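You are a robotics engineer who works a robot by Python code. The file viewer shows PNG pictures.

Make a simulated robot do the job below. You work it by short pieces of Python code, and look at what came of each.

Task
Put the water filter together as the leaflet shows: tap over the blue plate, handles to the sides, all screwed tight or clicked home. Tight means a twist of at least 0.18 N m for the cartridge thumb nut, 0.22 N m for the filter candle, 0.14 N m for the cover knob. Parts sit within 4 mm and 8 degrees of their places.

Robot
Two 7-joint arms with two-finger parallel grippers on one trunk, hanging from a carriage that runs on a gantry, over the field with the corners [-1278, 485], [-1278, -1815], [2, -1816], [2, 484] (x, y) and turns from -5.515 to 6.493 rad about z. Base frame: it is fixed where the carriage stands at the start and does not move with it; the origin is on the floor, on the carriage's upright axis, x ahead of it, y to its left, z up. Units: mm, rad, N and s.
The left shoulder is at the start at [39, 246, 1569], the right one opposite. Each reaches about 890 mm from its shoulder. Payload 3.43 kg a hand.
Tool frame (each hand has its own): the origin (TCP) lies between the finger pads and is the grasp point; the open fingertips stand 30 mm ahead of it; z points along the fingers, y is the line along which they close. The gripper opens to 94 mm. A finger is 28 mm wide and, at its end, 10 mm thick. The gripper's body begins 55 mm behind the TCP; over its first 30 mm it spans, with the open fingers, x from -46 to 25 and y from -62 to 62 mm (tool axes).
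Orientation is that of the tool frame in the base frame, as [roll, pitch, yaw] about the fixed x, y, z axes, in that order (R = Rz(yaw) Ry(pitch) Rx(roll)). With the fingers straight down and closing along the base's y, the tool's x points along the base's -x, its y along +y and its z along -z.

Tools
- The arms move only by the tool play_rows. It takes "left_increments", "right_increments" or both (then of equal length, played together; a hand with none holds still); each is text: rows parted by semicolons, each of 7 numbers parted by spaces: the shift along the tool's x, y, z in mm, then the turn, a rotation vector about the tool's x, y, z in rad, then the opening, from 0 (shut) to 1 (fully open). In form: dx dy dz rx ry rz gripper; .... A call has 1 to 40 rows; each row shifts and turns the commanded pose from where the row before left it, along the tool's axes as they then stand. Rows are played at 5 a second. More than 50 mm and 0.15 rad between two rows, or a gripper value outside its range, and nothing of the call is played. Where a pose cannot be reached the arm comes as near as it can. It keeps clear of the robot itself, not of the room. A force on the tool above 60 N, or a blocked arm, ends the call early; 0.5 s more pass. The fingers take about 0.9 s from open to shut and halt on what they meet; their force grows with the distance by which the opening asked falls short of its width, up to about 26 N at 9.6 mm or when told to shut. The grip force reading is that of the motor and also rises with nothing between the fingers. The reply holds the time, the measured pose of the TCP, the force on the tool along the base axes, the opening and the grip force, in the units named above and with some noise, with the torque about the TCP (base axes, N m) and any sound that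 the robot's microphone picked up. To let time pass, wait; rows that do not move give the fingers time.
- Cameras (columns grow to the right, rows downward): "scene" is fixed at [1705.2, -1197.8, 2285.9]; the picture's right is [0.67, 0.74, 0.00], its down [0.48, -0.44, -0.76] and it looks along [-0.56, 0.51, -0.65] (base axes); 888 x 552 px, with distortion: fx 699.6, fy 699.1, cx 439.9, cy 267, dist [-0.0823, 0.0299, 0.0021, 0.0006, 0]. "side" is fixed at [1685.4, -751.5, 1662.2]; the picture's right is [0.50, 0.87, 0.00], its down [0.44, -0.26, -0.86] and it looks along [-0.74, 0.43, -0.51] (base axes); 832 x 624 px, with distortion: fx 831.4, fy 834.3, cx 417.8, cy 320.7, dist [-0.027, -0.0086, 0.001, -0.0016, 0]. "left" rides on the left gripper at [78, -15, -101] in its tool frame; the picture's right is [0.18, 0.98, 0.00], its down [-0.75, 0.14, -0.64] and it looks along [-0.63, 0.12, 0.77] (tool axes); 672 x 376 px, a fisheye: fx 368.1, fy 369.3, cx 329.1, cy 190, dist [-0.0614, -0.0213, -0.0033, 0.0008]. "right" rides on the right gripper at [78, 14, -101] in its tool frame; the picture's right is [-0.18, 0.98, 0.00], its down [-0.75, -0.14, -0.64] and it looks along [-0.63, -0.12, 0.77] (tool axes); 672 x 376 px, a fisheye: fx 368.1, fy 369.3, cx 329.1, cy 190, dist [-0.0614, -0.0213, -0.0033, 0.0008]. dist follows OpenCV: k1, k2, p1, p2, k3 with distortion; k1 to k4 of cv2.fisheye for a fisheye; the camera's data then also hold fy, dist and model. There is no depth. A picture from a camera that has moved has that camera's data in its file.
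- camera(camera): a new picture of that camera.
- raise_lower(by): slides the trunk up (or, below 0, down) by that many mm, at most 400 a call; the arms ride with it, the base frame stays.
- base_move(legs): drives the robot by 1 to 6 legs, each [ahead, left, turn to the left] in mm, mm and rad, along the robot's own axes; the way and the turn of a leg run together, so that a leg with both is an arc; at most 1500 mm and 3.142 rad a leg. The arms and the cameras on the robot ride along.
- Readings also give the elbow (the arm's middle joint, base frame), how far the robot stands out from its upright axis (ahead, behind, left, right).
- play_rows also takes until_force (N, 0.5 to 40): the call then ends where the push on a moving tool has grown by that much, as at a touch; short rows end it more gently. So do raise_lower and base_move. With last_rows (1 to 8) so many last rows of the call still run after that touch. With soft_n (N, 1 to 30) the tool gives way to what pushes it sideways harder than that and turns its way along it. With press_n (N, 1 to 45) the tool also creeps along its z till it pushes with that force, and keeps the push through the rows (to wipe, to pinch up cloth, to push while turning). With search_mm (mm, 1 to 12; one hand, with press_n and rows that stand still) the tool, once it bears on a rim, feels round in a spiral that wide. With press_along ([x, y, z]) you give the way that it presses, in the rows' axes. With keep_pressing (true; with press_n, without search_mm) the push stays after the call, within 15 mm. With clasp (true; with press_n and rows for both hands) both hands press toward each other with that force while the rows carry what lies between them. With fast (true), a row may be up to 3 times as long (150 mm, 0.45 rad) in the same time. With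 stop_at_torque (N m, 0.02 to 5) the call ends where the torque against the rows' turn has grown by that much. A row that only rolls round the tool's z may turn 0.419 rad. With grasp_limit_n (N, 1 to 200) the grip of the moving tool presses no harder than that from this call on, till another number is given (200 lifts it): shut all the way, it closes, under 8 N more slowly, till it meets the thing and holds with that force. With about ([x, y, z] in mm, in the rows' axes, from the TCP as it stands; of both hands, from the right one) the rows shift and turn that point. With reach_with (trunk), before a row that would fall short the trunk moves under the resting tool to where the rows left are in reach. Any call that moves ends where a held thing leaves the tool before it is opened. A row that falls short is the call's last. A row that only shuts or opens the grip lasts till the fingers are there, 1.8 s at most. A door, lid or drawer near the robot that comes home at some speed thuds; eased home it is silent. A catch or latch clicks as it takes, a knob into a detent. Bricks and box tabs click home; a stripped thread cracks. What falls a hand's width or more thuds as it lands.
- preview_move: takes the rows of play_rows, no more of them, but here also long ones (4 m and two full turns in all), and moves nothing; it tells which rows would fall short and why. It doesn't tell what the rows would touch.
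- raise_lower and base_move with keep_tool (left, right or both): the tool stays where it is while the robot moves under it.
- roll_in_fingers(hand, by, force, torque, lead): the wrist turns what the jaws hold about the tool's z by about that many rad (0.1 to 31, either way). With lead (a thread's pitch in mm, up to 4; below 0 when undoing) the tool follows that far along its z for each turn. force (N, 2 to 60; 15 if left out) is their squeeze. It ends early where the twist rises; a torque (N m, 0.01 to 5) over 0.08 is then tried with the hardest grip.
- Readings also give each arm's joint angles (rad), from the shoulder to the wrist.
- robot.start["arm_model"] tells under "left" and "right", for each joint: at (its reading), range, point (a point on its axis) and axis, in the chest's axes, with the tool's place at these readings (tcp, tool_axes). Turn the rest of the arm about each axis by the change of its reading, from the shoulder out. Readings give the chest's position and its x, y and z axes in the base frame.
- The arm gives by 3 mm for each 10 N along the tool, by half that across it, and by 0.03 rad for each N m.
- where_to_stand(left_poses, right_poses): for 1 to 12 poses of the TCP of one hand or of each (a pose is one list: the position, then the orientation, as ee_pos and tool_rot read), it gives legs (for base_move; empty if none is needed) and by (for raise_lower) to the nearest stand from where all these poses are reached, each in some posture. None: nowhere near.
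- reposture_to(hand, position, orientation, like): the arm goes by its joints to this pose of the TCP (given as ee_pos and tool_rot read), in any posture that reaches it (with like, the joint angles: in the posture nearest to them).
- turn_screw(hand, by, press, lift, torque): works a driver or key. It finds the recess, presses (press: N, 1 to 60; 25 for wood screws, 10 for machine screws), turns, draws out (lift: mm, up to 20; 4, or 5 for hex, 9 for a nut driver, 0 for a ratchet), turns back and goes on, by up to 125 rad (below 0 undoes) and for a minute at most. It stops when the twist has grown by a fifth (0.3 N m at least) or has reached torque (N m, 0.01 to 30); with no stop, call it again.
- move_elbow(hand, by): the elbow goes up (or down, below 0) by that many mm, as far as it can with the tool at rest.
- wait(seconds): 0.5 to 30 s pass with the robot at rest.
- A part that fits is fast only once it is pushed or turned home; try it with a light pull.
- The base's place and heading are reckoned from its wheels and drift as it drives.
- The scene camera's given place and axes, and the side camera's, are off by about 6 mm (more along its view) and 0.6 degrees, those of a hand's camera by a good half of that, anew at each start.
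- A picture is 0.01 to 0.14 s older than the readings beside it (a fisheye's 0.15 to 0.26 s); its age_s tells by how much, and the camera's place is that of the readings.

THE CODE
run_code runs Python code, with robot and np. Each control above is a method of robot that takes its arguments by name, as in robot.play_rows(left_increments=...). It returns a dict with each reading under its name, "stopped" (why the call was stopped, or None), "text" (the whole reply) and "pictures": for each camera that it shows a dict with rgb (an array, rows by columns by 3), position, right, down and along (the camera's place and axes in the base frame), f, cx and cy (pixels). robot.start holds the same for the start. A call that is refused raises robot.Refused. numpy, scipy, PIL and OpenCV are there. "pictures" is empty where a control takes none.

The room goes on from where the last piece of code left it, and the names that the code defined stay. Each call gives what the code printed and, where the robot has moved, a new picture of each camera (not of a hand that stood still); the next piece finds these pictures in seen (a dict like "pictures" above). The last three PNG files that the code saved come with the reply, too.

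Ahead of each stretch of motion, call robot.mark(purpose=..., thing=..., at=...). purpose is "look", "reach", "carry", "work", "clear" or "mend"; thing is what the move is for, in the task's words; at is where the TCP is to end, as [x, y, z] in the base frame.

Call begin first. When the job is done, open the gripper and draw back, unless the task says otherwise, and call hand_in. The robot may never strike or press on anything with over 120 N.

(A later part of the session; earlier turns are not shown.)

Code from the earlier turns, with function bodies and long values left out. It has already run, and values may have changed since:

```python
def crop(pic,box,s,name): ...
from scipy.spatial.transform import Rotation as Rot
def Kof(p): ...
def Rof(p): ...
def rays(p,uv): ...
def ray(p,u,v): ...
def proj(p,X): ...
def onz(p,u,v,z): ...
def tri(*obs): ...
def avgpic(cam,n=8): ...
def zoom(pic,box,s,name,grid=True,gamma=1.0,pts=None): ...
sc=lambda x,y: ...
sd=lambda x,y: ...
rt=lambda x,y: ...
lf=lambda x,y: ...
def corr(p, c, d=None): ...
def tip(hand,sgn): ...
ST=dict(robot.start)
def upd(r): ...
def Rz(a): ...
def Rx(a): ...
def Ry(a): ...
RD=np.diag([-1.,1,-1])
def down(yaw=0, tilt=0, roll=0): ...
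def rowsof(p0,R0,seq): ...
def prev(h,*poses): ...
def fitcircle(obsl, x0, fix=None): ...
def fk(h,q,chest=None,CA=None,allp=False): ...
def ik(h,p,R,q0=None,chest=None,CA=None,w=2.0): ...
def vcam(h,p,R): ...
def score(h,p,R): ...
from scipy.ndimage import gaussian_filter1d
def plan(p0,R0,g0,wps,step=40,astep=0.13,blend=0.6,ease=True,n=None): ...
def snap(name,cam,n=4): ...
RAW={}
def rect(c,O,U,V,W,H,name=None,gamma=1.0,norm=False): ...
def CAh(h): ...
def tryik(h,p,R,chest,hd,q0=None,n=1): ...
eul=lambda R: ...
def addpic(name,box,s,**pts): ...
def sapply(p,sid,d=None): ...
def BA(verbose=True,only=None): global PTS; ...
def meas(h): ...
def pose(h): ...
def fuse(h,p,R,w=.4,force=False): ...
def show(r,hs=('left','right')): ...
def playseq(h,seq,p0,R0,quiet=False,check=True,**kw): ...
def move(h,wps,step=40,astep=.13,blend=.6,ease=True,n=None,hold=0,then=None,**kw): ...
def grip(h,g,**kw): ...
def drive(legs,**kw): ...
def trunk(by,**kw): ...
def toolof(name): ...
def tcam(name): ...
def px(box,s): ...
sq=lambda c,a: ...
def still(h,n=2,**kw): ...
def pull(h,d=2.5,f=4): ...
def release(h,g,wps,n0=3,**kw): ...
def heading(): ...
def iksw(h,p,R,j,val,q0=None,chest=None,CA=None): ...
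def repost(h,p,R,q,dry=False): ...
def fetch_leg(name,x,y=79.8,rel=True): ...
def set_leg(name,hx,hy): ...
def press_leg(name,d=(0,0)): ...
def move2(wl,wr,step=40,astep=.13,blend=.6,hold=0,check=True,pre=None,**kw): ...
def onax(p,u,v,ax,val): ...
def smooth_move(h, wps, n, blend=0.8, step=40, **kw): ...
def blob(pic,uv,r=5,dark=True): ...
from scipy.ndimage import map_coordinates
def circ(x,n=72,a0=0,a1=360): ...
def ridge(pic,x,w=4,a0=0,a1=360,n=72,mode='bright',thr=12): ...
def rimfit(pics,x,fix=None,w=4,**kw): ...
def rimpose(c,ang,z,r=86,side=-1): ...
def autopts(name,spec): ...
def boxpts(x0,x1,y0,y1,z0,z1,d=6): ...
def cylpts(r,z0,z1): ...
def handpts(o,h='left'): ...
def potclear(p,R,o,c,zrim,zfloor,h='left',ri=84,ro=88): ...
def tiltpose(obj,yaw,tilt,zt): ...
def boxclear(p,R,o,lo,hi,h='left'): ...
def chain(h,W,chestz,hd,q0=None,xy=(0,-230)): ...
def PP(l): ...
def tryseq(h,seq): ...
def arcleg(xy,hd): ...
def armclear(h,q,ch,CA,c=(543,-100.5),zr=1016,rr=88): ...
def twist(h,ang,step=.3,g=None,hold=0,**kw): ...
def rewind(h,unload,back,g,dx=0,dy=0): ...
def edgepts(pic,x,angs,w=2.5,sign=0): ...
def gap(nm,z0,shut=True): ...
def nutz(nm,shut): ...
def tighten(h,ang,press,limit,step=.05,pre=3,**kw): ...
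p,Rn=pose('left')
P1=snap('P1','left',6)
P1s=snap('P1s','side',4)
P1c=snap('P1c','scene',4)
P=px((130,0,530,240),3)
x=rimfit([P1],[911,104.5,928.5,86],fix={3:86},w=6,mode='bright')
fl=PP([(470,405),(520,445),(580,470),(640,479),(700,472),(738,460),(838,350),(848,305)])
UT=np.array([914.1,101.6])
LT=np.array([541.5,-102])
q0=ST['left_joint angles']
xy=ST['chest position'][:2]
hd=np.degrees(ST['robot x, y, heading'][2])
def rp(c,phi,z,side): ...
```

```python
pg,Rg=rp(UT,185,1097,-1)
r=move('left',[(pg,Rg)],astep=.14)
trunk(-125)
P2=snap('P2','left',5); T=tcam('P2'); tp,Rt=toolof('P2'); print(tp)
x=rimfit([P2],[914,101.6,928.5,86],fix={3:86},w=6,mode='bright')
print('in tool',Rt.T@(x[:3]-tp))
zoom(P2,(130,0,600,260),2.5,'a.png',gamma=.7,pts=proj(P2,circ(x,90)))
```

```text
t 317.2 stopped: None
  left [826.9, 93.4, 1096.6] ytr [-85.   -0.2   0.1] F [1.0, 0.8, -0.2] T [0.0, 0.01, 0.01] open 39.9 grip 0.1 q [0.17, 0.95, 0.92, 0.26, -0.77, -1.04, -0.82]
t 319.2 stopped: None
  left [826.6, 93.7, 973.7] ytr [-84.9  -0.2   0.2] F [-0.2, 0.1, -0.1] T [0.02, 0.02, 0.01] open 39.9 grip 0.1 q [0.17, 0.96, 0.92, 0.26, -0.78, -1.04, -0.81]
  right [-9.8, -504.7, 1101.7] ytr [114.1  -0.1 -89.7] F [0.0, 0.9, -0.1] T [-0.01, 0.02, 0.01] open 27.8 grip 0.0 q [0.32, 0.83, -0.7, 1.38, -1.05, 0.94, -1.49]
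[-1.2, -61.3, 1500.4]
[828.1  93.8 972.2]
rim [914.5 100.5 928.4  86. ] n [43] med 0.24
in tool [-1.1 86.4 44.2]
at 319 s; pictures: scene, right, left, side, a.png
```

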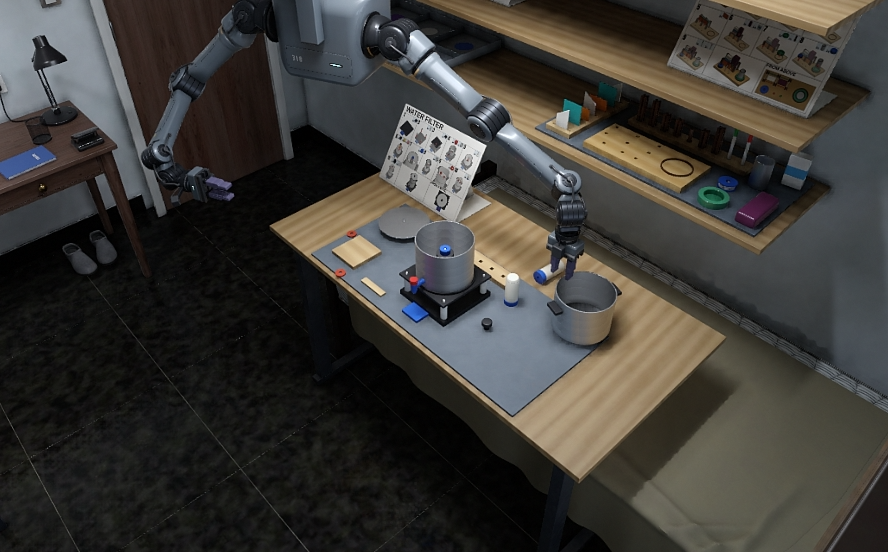

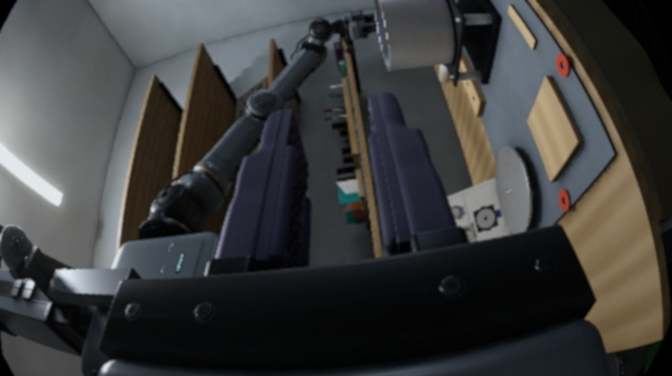

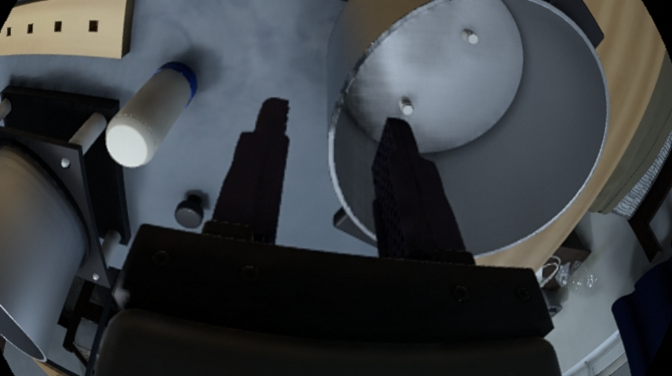

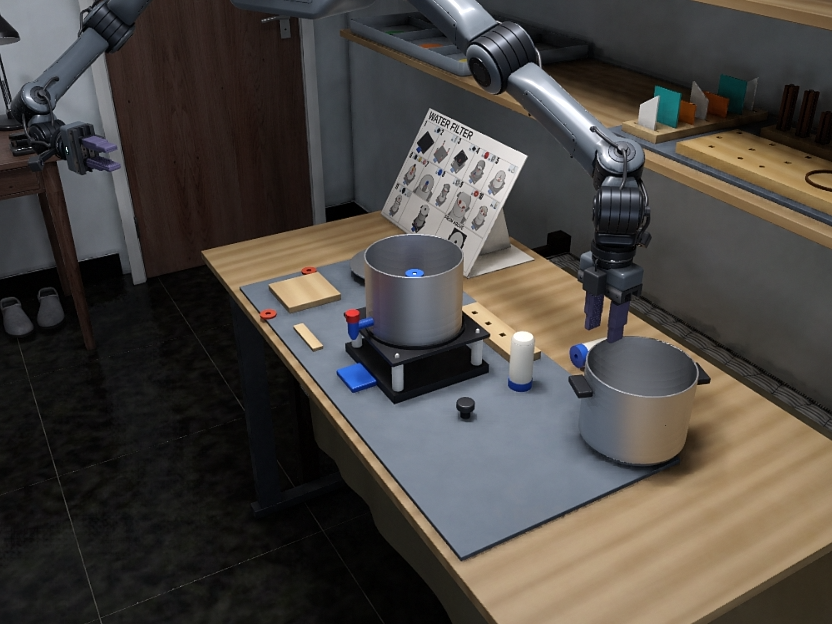

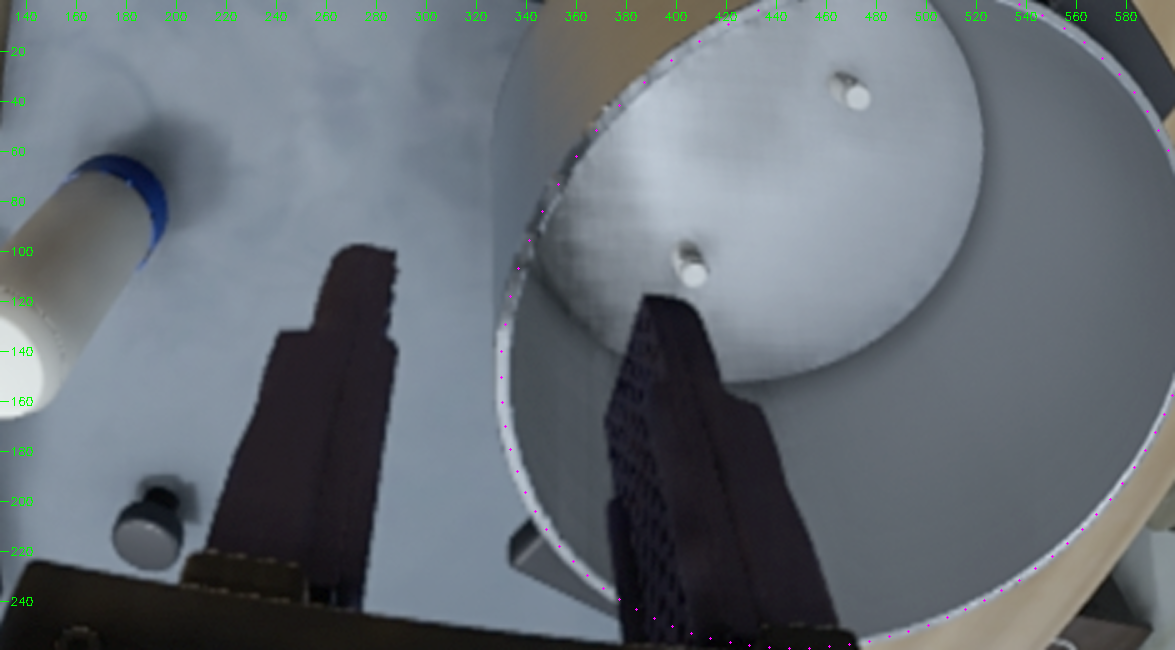

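```python
Pa=px((290,75,400,140),10); Pb=px((130,0,600,260),2.5)
s1,e1=tri((P1,*Pa(226,213)),(P2,*Pb(694,273))); s2,e2=tri((P1,*Pa(835,468)),(P2,*Pb(857,97)))
print(s1,e1,s2,e2,(s1+s2)/2,np.linalg.norm(s2-s1),np.degrees(np.arctan2(*(s2-s1)[[1,0]])))
trunk(-79)
r=grip('left',0.0)
P3=snap('P3','left',5); T=tcam('P3'); tp,Rt=toolof('P3'); print(tp)
zoom(P3,(300,0,672,260),3,'a.png',gamma=.7,pts=proj(P3,np.r_[circ(x,90),[s1,s2]]))
```

```text
[900.2  63.9 821.3] [0. 0.] [926.4 138.5 822.6] [0.1 0.1] [913.3 101.2 822. ] 79.0705497744342 70.65746486282956
t 320.7 stopped: None
  left [827.1, 93.7, 894.5] ytr [-84.9  -0.2   0.2] F [-0.7, -0.5, 0.2] T [0.02, 0.0, -0.02] open 39.9 grip 0.0 q [0.17, 0.96, 0.91, 0.26, -0.79, -1.04, -0.8]
  right [-9.8, -505.4, 1022.5] ytr [114.1  -0.1 -89.7] F [-0.2, 0.0, -0.6] T [-0.01, -0.02, 0.01] open 27.8 grip 0.1 q [0.32, 0.83, -0.7, 1.39, -1.05, 0.93, -1.48]
[-1.2, -61.5, 1419.9]
t 321.7 stopped: None
  left [825.9, 93.1, 893.0] ytr [-84.9  -0.2   0. ] F [0.1, -0.8, -0.6] T [-0.01, 0.09, 0.07] open 6.1 grip 25.7 q [0.17, 0.96, 0.91, 0.26, -0.78, -1.04, -0.81]
  > left_mean force: [0.12, 0.08, 0.05]
  > right_mean force: [-0.01, 0.08, -0.16]
[826.4  93.7 892.7]
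at 322 s; pictures: scene, right, left, side, a.png
```

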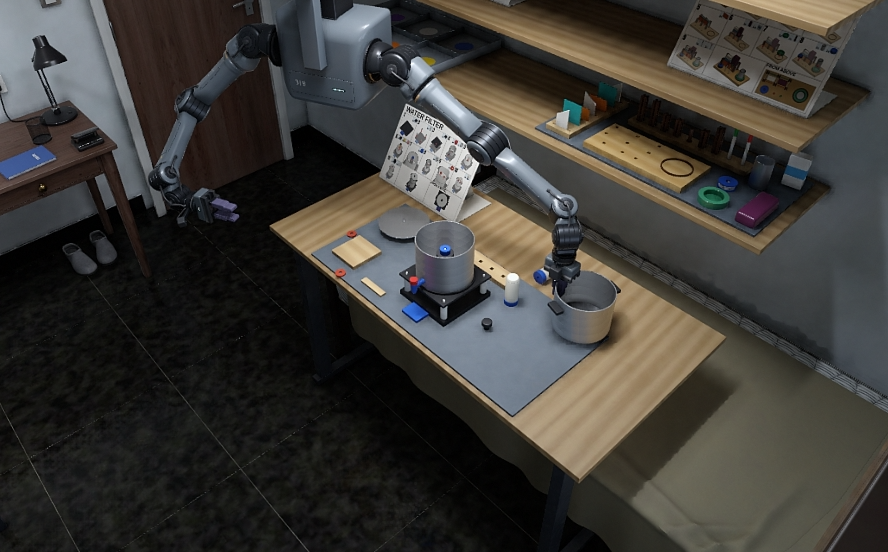

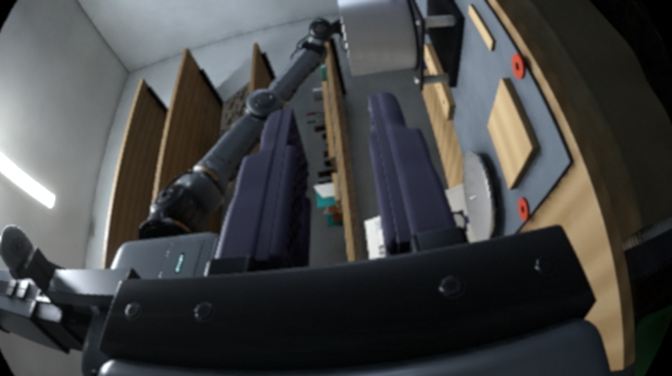

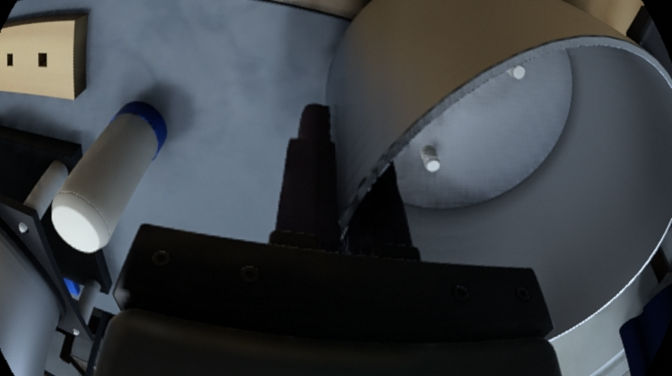

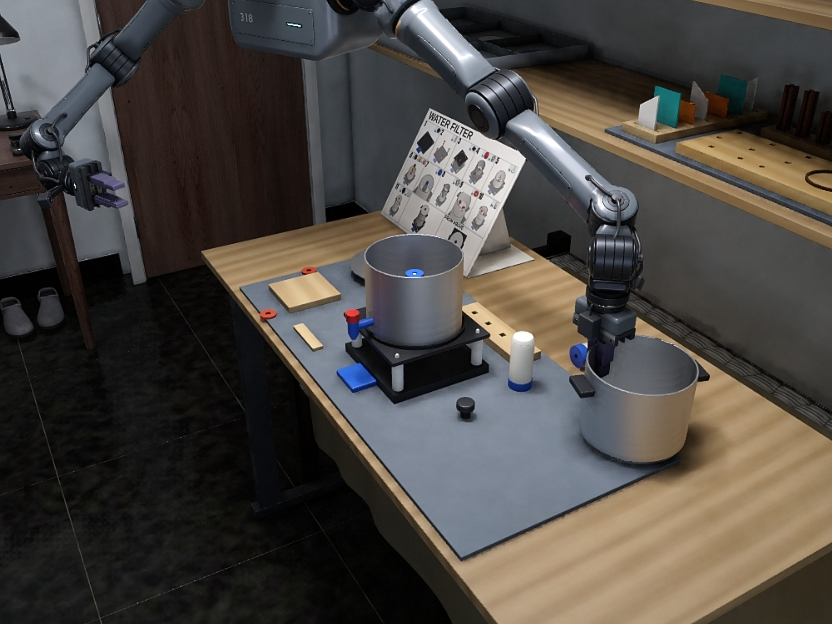

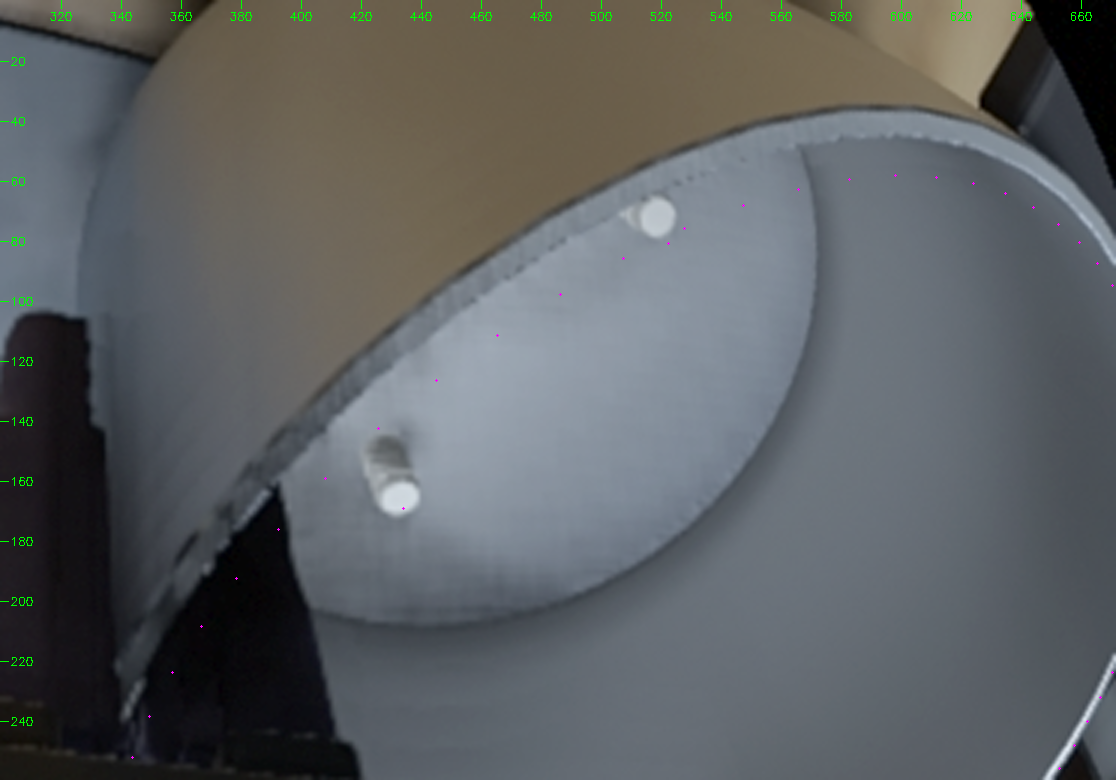

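```python
robot.mark(purpose='carry',thing='upper tank',at=[577,-180,1115])
trunk(207)
P4=snap('P4','left',5); T=tcam('P4'); tp,Rt=toolof('P4'); print(tp)
xt=rimfit([T],[3,86,-35.5,86],fix={3:86},w=8,mode='bright')
zoom(P4,(300,0,672,376),2.6,'a.png',gamma=.7,pts=proj(T,circ(xt,120)))
P4s=snap('P4s','side',4); P4c=snap('P4c','scene',4)
zoom(P4s,(560,200,750,380),5,'b.png',gamma=.7)
```

```text
t 324.8 stopped: None
  left [824.2, 93.8, 1099.6] ytr [-85.1   0.3   0. ] F [0.6, 0.2, -4.2] T [-0.02, 0.31, 0.0] open 6.1 grip 25.5 q [0.17, 0.96, 0.91, 0.26, -0.8, -1.03, -0.79]
  right [-9.8, -503.9, 1229.3] ytr [114.1  -0.1 -89.7] F [-0.8, -0.9, -0.8] T [-0.02, -0.03, 0.01] open 27.8 grip 0.0 q [0.32, 0.83, -0.71, 1.38, -1.05, 0.94, -1.49]
[-1.5, -61.5, 1627.4]
[ 825.1   93.  1098.8]
rim [  2.5  87.8 -35.   86. ] n [17] med 0.31
at 325 s; pictures: scene, right, left, side, a.png, b.png
```

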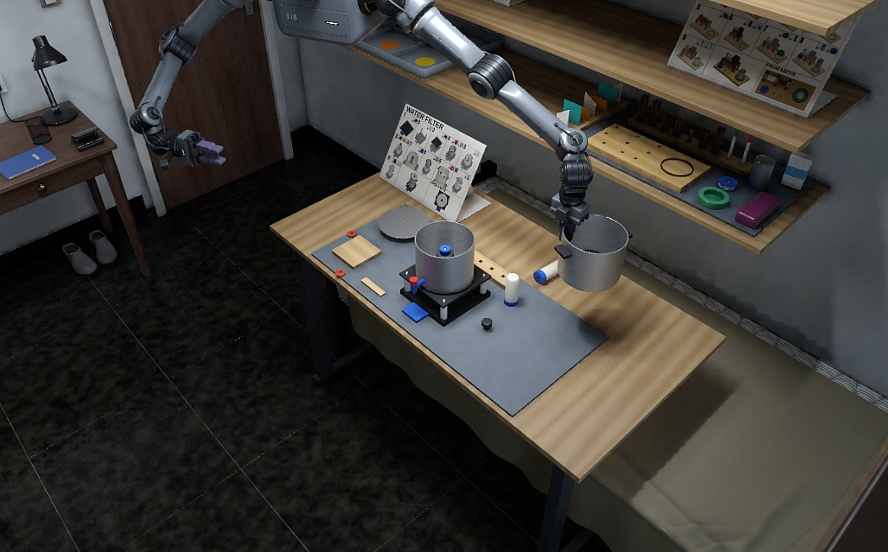

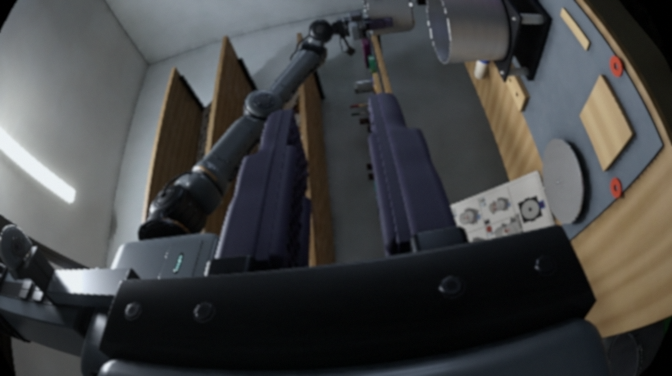

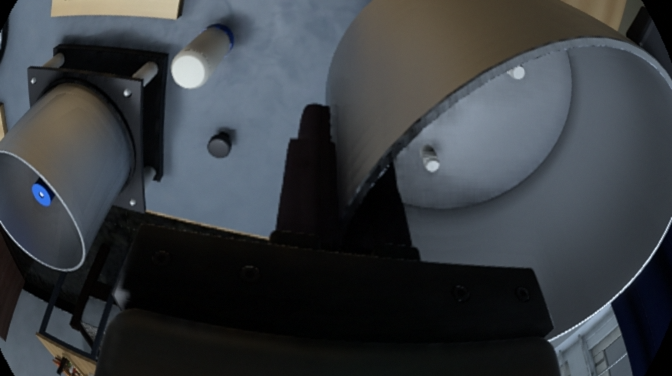

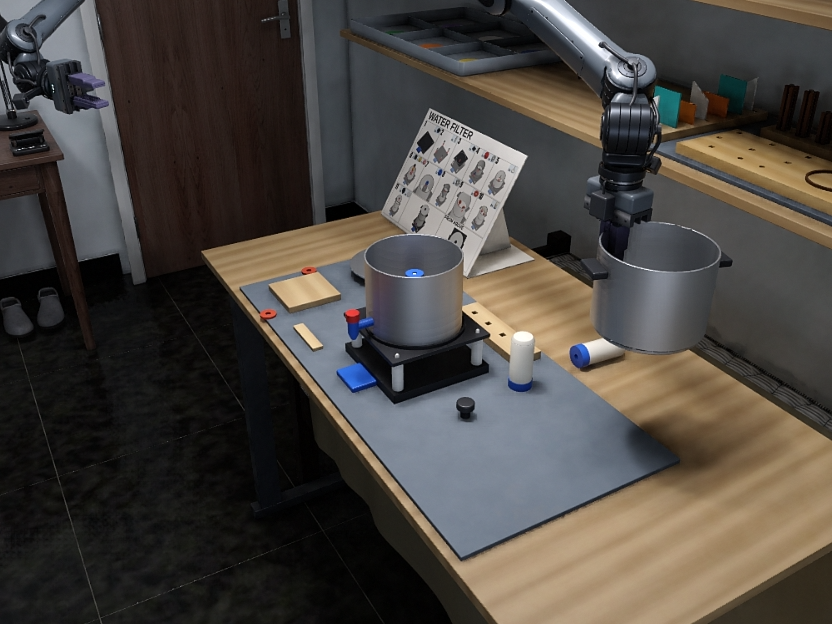

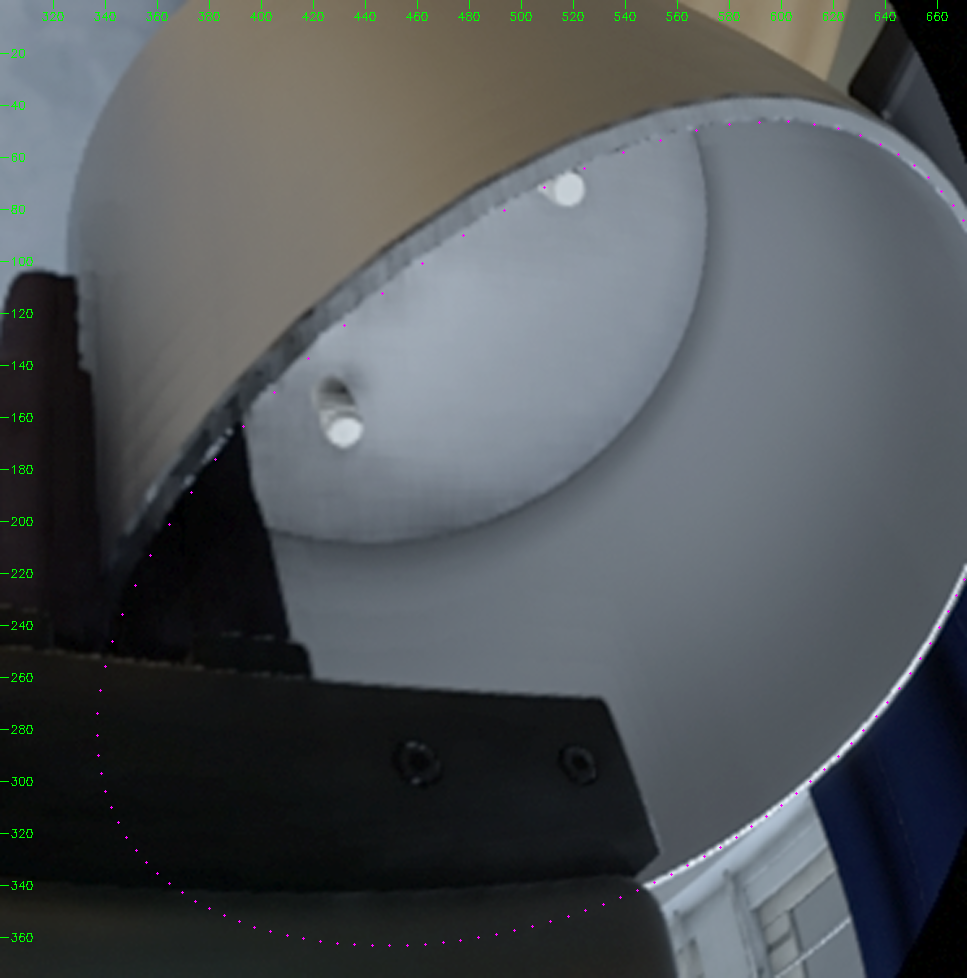

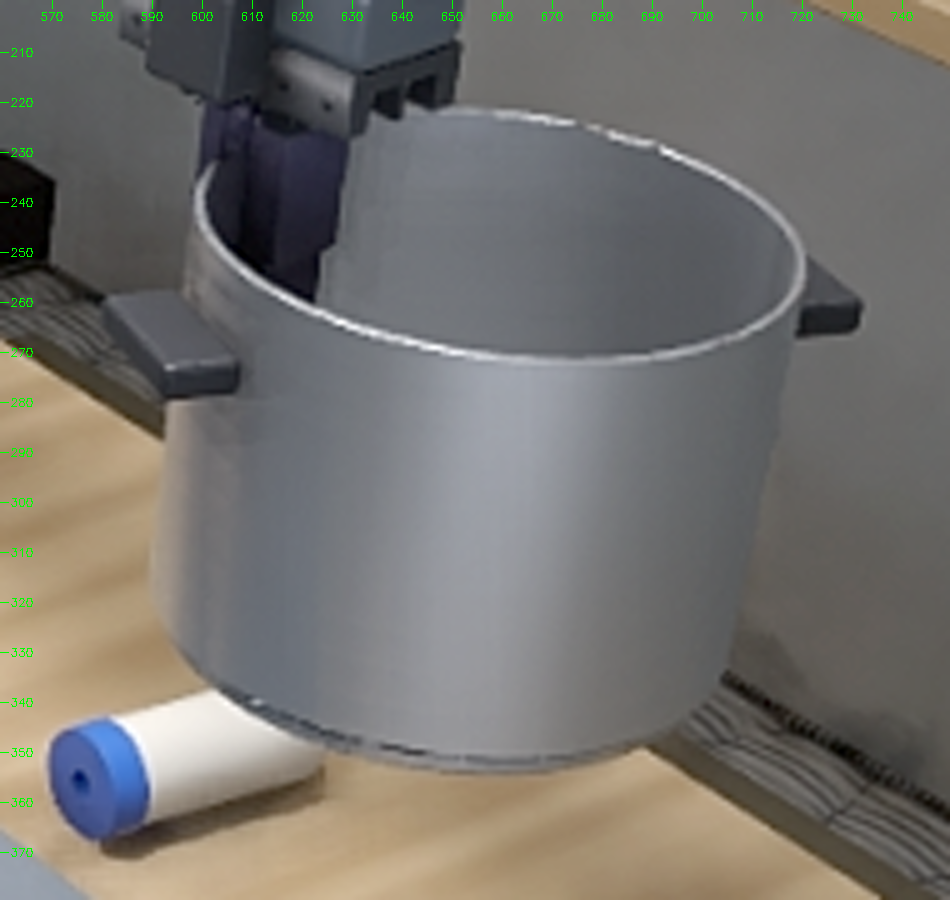

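```python
Pq=px((300,0,672,376),2.6)
for zz in (70,71,72):
    a=onz(T,*Pq(345,431),zz); b=onz(T,*Pq(568,189),zz); print(zz,a,b,(a+b)/2,np.linalg.norm(a-b))
a=onz(T,*Pq(345,431),71); b=onz(T,*Pq(568,189),71)
UC=(a+b)/2; d=b-a
flo=[Pq(*u) for u in [(270,527),(330,541),(400,543),(480,527),(560,487),(630,425),(680,345),(704,260),(706,190),(697,135)]]
print(fitcircle([(T,flo)],[3,87,92,84.5],fix={3:84.8}))
Rcur=down(-85); dw=Rcur@d; ang=np.degrees(np.arctan2(dw[1],dw[0])); print('axis now',ang)
yawp=-85+(180-ang); RP=down(yawp); print(yawp)
pp=np.r_[LT,0]-RP@np.array([UC[0],UC[1],0]); print(pp)
cur=pose('left')[0]; c0=cur+Rcur@np.array([UC[0],UC[1],0])
W=[]
for t,z in ((0.12,1140),(.3,1150),(.5,1152),(.75,1152),(.95,1150),(1,1132)):
    Rk=down(-85+(yawp+85)*min(1,t/.95)); c=c0[:2]+(LT-c0[:2])*t
    W.append((np.r_[c,z]-Rk@np.array([UC[0],UC[1],0]),Rk))
p0,R0=pose('left')
print(tryseq('left',plan(p0,R0,0,W,30,.11,.8)))
```

```text
70 [-33.1  68.5  70. ] [39.8 98.6 70. ] [ 3.4 83.5 70. ] 78.85142258039816
71 [-33.7  69.   71. ] [39.6 99.2 71. ] [ 2.9 84.1 71. ] 79.30077295223225
72 [-34.4  69.5  72. ] [39.3 99.9 72. ] [ 2.5 84.7 72. ] 79.75012332406634
(array([ 1.6, 85.4, 89.2, 84.8]), np.float64(0.5186576135254078))
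axis now 72.60023048817399
22.39976951182601
[ 576.3 -178.7    0. ]
left hand would fall short: row 18, 19 (row 18: joint 5, 7 at its end (1 is at the shoulder); short by 9.0 mm and 0.052 rad; another posture of the arm reaches the last pose; with reach_with the robot looks for a place from which the rows are in reach)
at 325 s; pictures: scene, side
```

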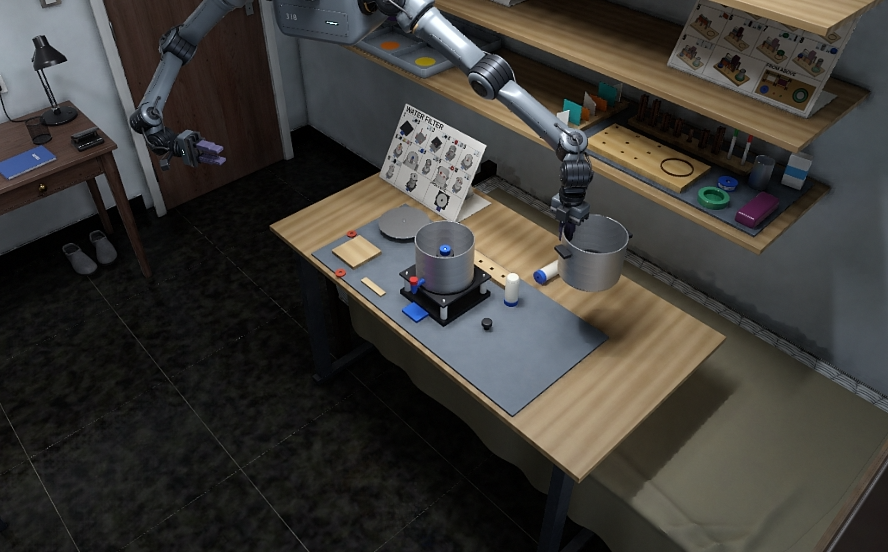

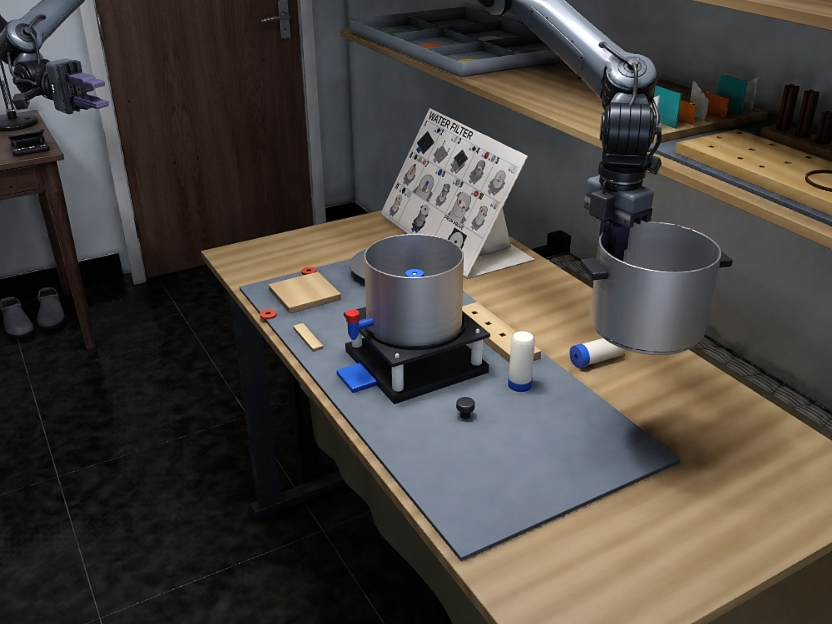

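```python
UC=np.array([2.6,84.6,0])
def carrypath(ex,zt,bul=0,zend=1132):
    W=[]
    for t in (0.08,.2,.35,.5,.65,.8,.95,1):
        u=min(1,t/.95); f=u**ex if ex>0 else 1-(1-u)**(-ex)
        Rk=down(-85+(yawp+85)*f); c=c0[:2]+(LT-c0[:2])*t+np.array([.48,-.88])*bul*np.sin(np.pi*t)
        z=zend if t==1 else min(zt,1100+(zt-1100)*t/.2)
        W.append((np.r_[c,z]-Rk@UC,Rk))
    return W
for ex in (-4,-2,1,2,4):
    for zt in (1142,1160):
        s=plan(p0,R0,0,carrypath(ex,zt),30,.11,.8)
        print(ex,zt,len(s),tryseq('left',s)[:110])
```

```text
-4 1142 25 every row is in reach
-4 1160 25 every row is in reach
-2 1142 22 every row is in reach
-2 1160 22 every row is in reach
1 1142 20 every row is in reach
1 1160 20 left hand would fall short: row 18 (row 18: joint 5, 7 at its end (1 is at the shoulder); short by 17.0 mm and
2 1142 23 left hand would fall short: row 21, 22 (row 21: joint 5, 7 at its end (1 is at the shoulder); short by 3.0 mm 
2 1160 24 left hand would fall short: row 22 (row 22: joint 5, 7 at its end (1 is at the shoulder); short by 9.0 mm and 
4 1142 26 left hand would fall short: row 25 (row 25: joint 5, 7 at its end (1 is at the shoulder); short by 8.0 mm and 
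4 1160 27 left hand would fall short: row 24, 25 (row 24: joint 5, 7 at its end (1 is at the shoulder); short by 2.0 mm
at 325 s; pictures: scene, side
```

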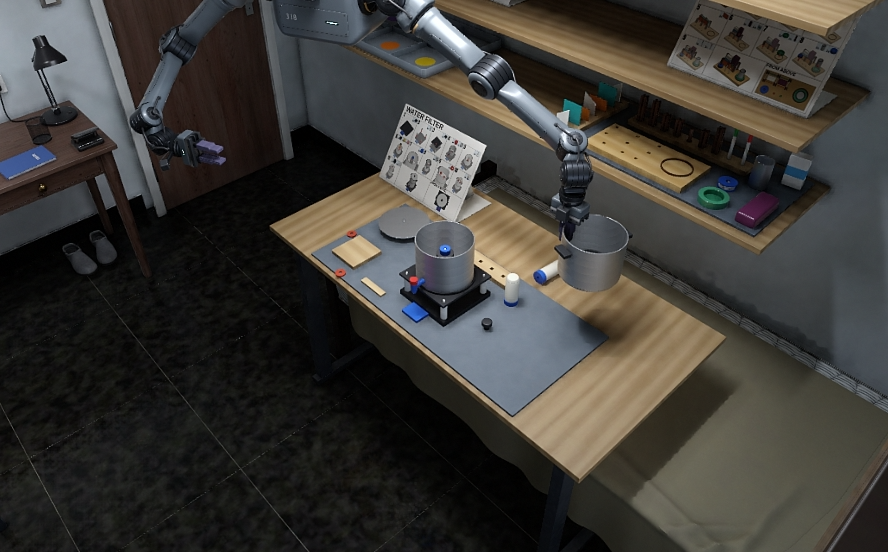

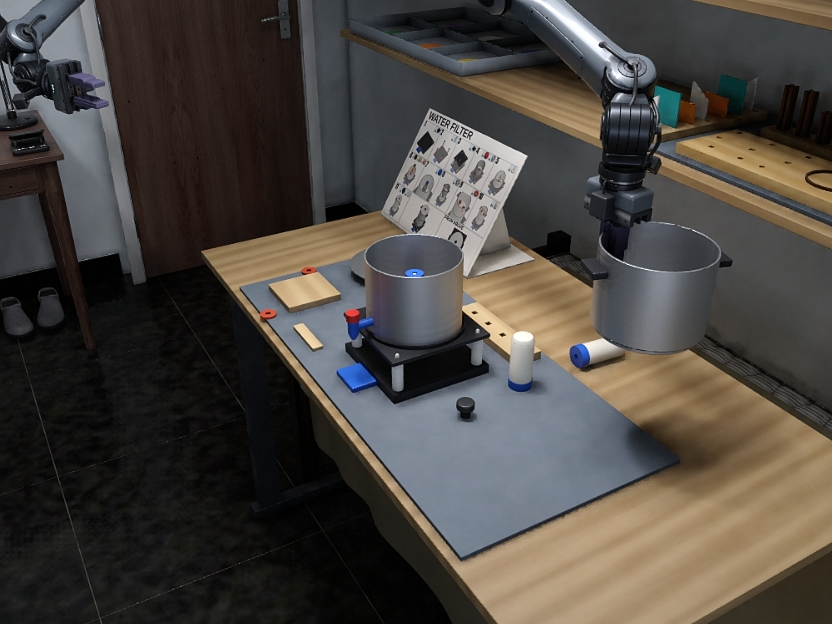

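```python
W=carrypath(-2,1155)
s=plan(p0,R0,0,W+[(W[-1][0]-[0,0,22],W[-1][1])],30,.11,.8); print(tryseq('left',s))
r=move('left',W,step=30,astep=.11,blend=.8)
P5=snap('P5','left',5); P5s=snap('P5s','side',4); P5c=snap('P5c','scene',4); P5r=snap('P5r','right',4)
print(toolof('P5')[0])
zoom(P5s,(330,130,500,330),5,'a.png',gamma=.7)
zoom(P5r,(340,0,530,110),6,'b.png',gamma=.7)
zoom(P5,(150,0,520,200),3,'c.png',gamma=.7)
```

```text
every row is in reach
t 330.6 stopped: None
  left [580.6, -179.6, 1131.7] ytr [22.3  0.5  0.1] F [0.1, -0.1, -4.9] T [-0.35, -0.11, 0.02] open 6.1 grip 25.8 q [0.13, -0.09, 0.94, 1.72, -0.84, -1.79, 1.43]
[ 579.9 -177.6 1131.5]
at 331 s; pictures: scene, left, side, a.png, b.png, c.png
```

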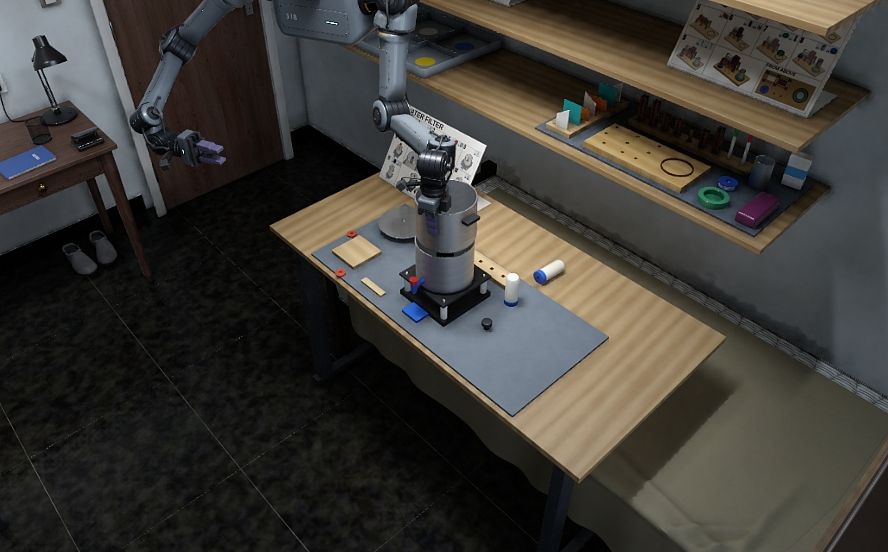

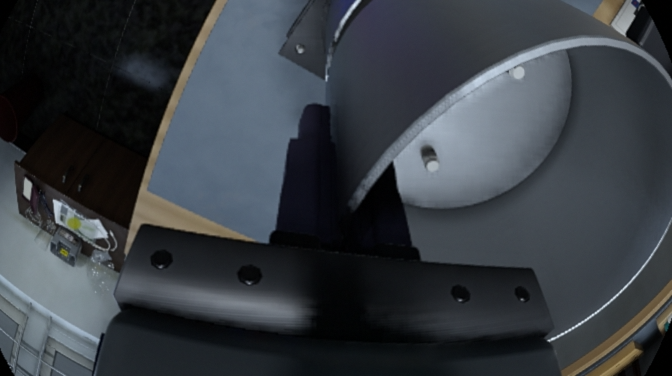

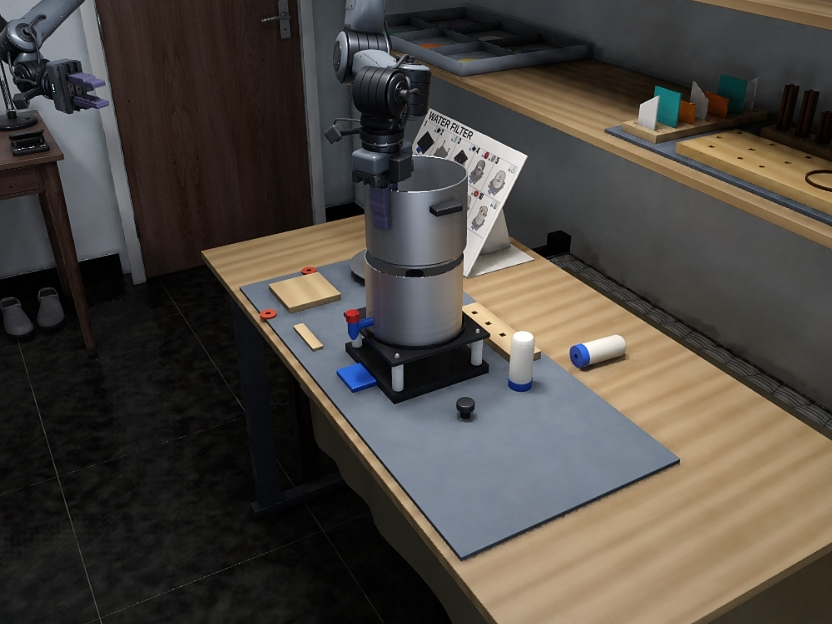

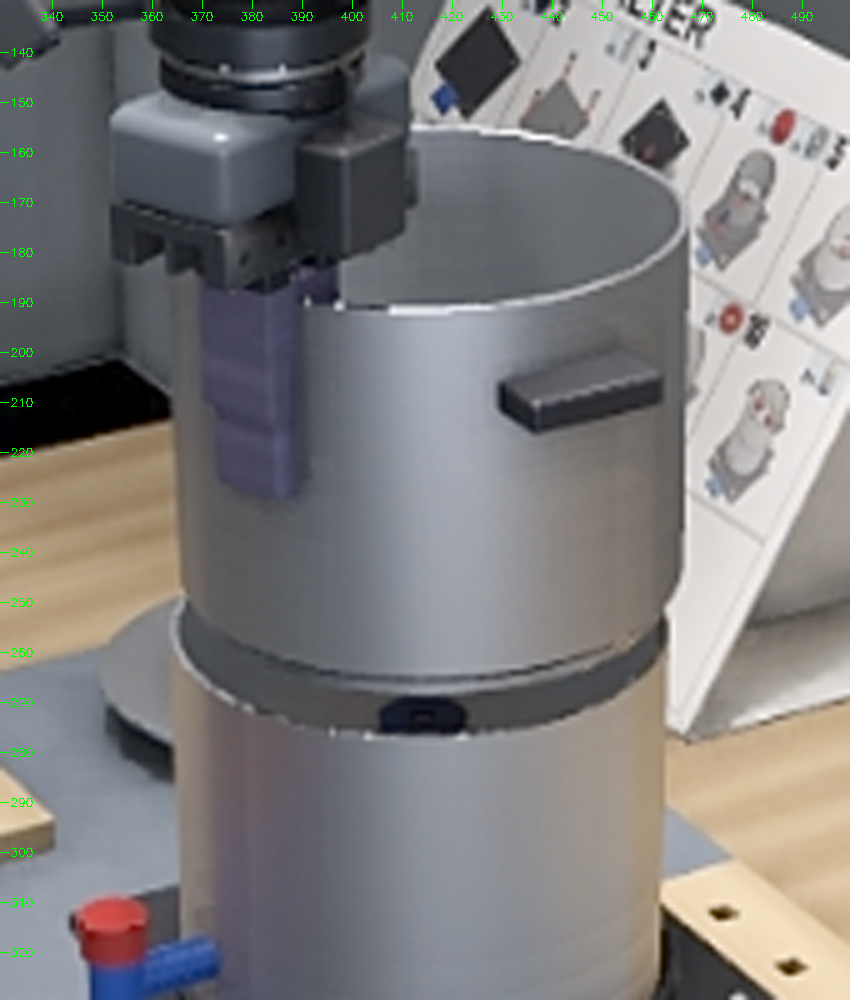

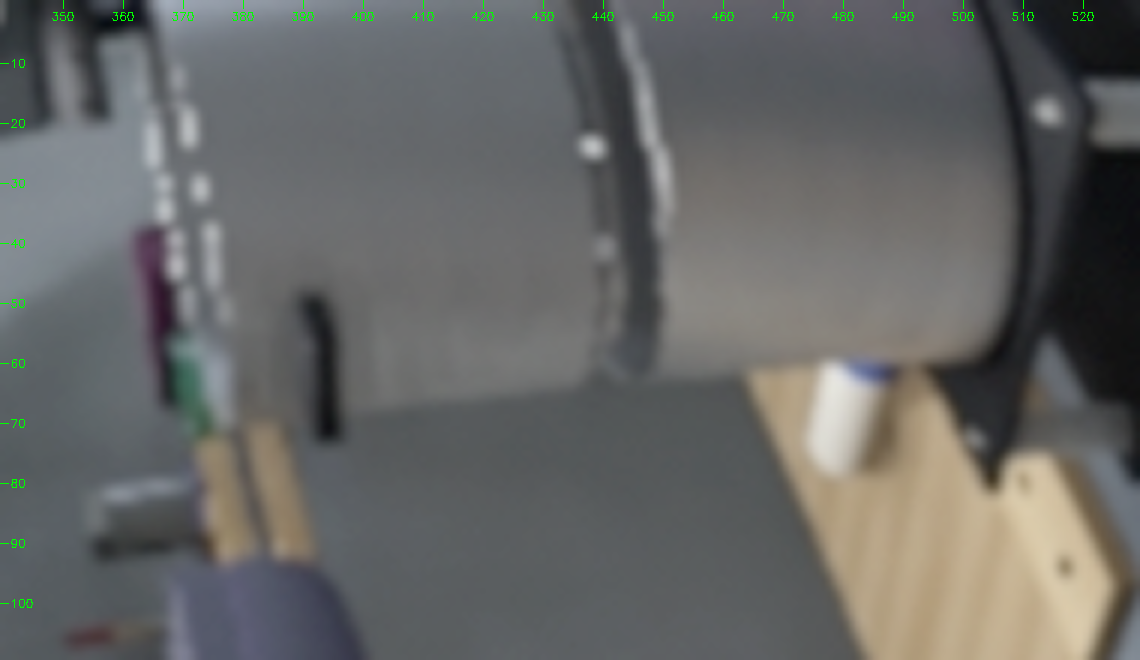

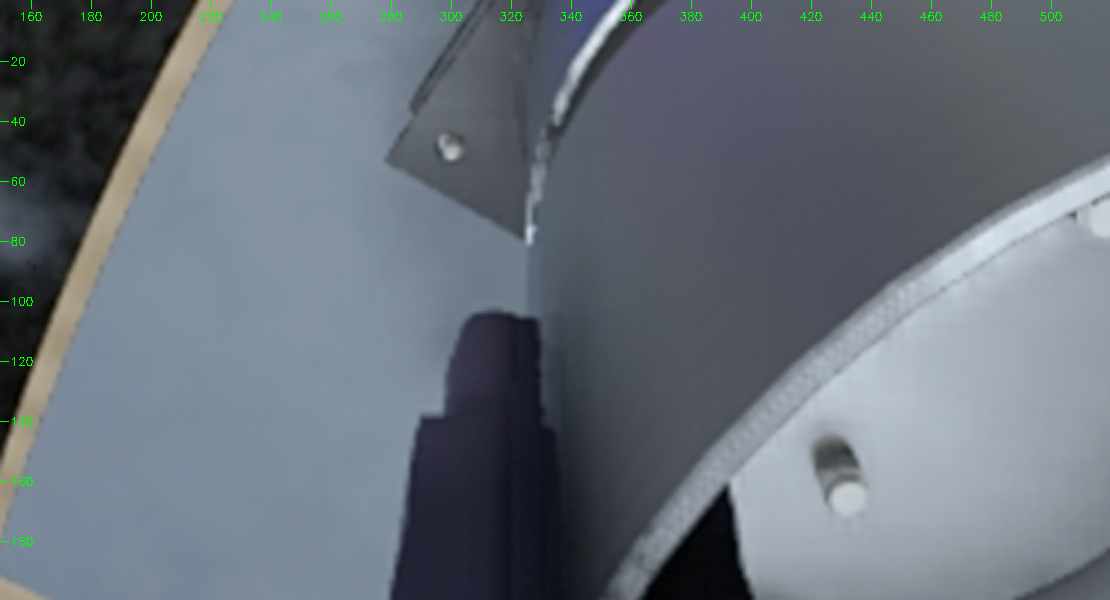

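```python
def silh(pic,c,zs,r=87.5,w=7,sides=(-1,1)):
    g=pic['rgb'].astype(float); o=np.array(pic['position']); out={}
    d=np.array(c)-o[:2]; D=np.linalg.norm(d); d/=D; n=np.array([d[1],-d[0]])
    for s in sides:
        th=np.arcsin(r/D); nn=s*n*np.cos(th)-d*np.sin(th); res=[]
        for z in zs:
            t=np.linspace(-w,w,57); X=np.c_[np.array(c)[None]+nn[None]*(r+t)[:,None],np.full(57,z)]
            uv=proj(pic,X); v=np.stack([map_coordinates(g[...,k],[uv[:,1],uv[:,0]],order=3) for k in range(3)],1)
            e=np.linalg.norm(gaussian_filter1d(v,2,axis=0,order=1),axis=1); res.append(t[np.argmax(e[4:-4])+4])
        out[s]=(nn.round(2).tolist(),round(float(np.median(res)),1),round(float(np.std(res)),1))
    return out
for nm,pic,sd_ in (('side',P5s,(-1,1)),('scene',P5c,(-1,1)),('right',P5r,(-1,)),('left',P5,(1,))):
    print(nm,'lower',silh(pic,LT,np.arange(965,1008,3),sides=sd_,w=9))
    print(nm,'upper',silh(pic,LT,np.arange(1040,1080,3),sides=sd_,w=9))
```

```text
side lower {-1: ([-0.43, -0.9], 1.3, 4.9), 1: ([0.55, 0.84], 0.0, 3.1)}
side upper {-1: ([-0.43, -0.9], -2.9, 0.2), 1: ([0.55, 0.84], 4.2, 0.2)}
scene lower {-1: ([-0.64, -0.77], -3.2, 2.9), 1: ([0.72, 0.69], -0.6, 2.9)}
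scene upper {-1: ([-0.64, -0.77], -4.5, 0.8), 1: ([0.72, 0.69], 4.8, 3.0)}
right lower {-1: ([-0.72, 0.69], 0.6, 1.2)}
right upper {-1: ([-0.72, 0.69], 0.0, 0.6)}
left lower {1: ([0.53, -0.85], 0.0, 1.2)}
left upper {1: ([0.53, -0.85], -0.3, 1.5)}
at 331 s; pictures: none, as the robot has not moved
```

```python
p,Rn=pose('left'); print(p,np.round(Rot.from_matrix(Rn@RD.T).as_euler('ZYX',degrees=True),2))
q=p+[-2.7,-2.4,0]
r=move('left',[(np.array([q[0],q[1],1127]),RP),(np.array([q[0],q[1],1107]),RP)],step=2.5,ease=False,until_force=4,blend=.2)
P6s=snap('P6s','side',4); P6r=snap('P6r','right',4); P6=snap('P6','left',4)
zoom(P6s,(330,130,500,330),5,'a.png',gamma=.7)
zoom(P6r,(340,0,530,110),6,'b.png',gamma=.7)
```

```text
[ 580.6 -179.6 1131.7] [22.3 -0.5  0.1]
t 333.4 stopped: stopped in row 11 (left hand): the force on the tool changed by as much as was asked; the commanded pose now lies on the row's line, as far along as the tool got
  left [576.5, -181.8, 1109.8] ytr [22.7 -0.1  0.1] F [-0.2, -0.6, -2.1] T [-0.36, -0.17, -0.01] open 6.1 grip 26.4 q [0.09, -0.06, 0.9, 1.66, -0.82, -1.72, 1.47]
at 333 s; pictures: scene, left, side, a.png, b.png
```

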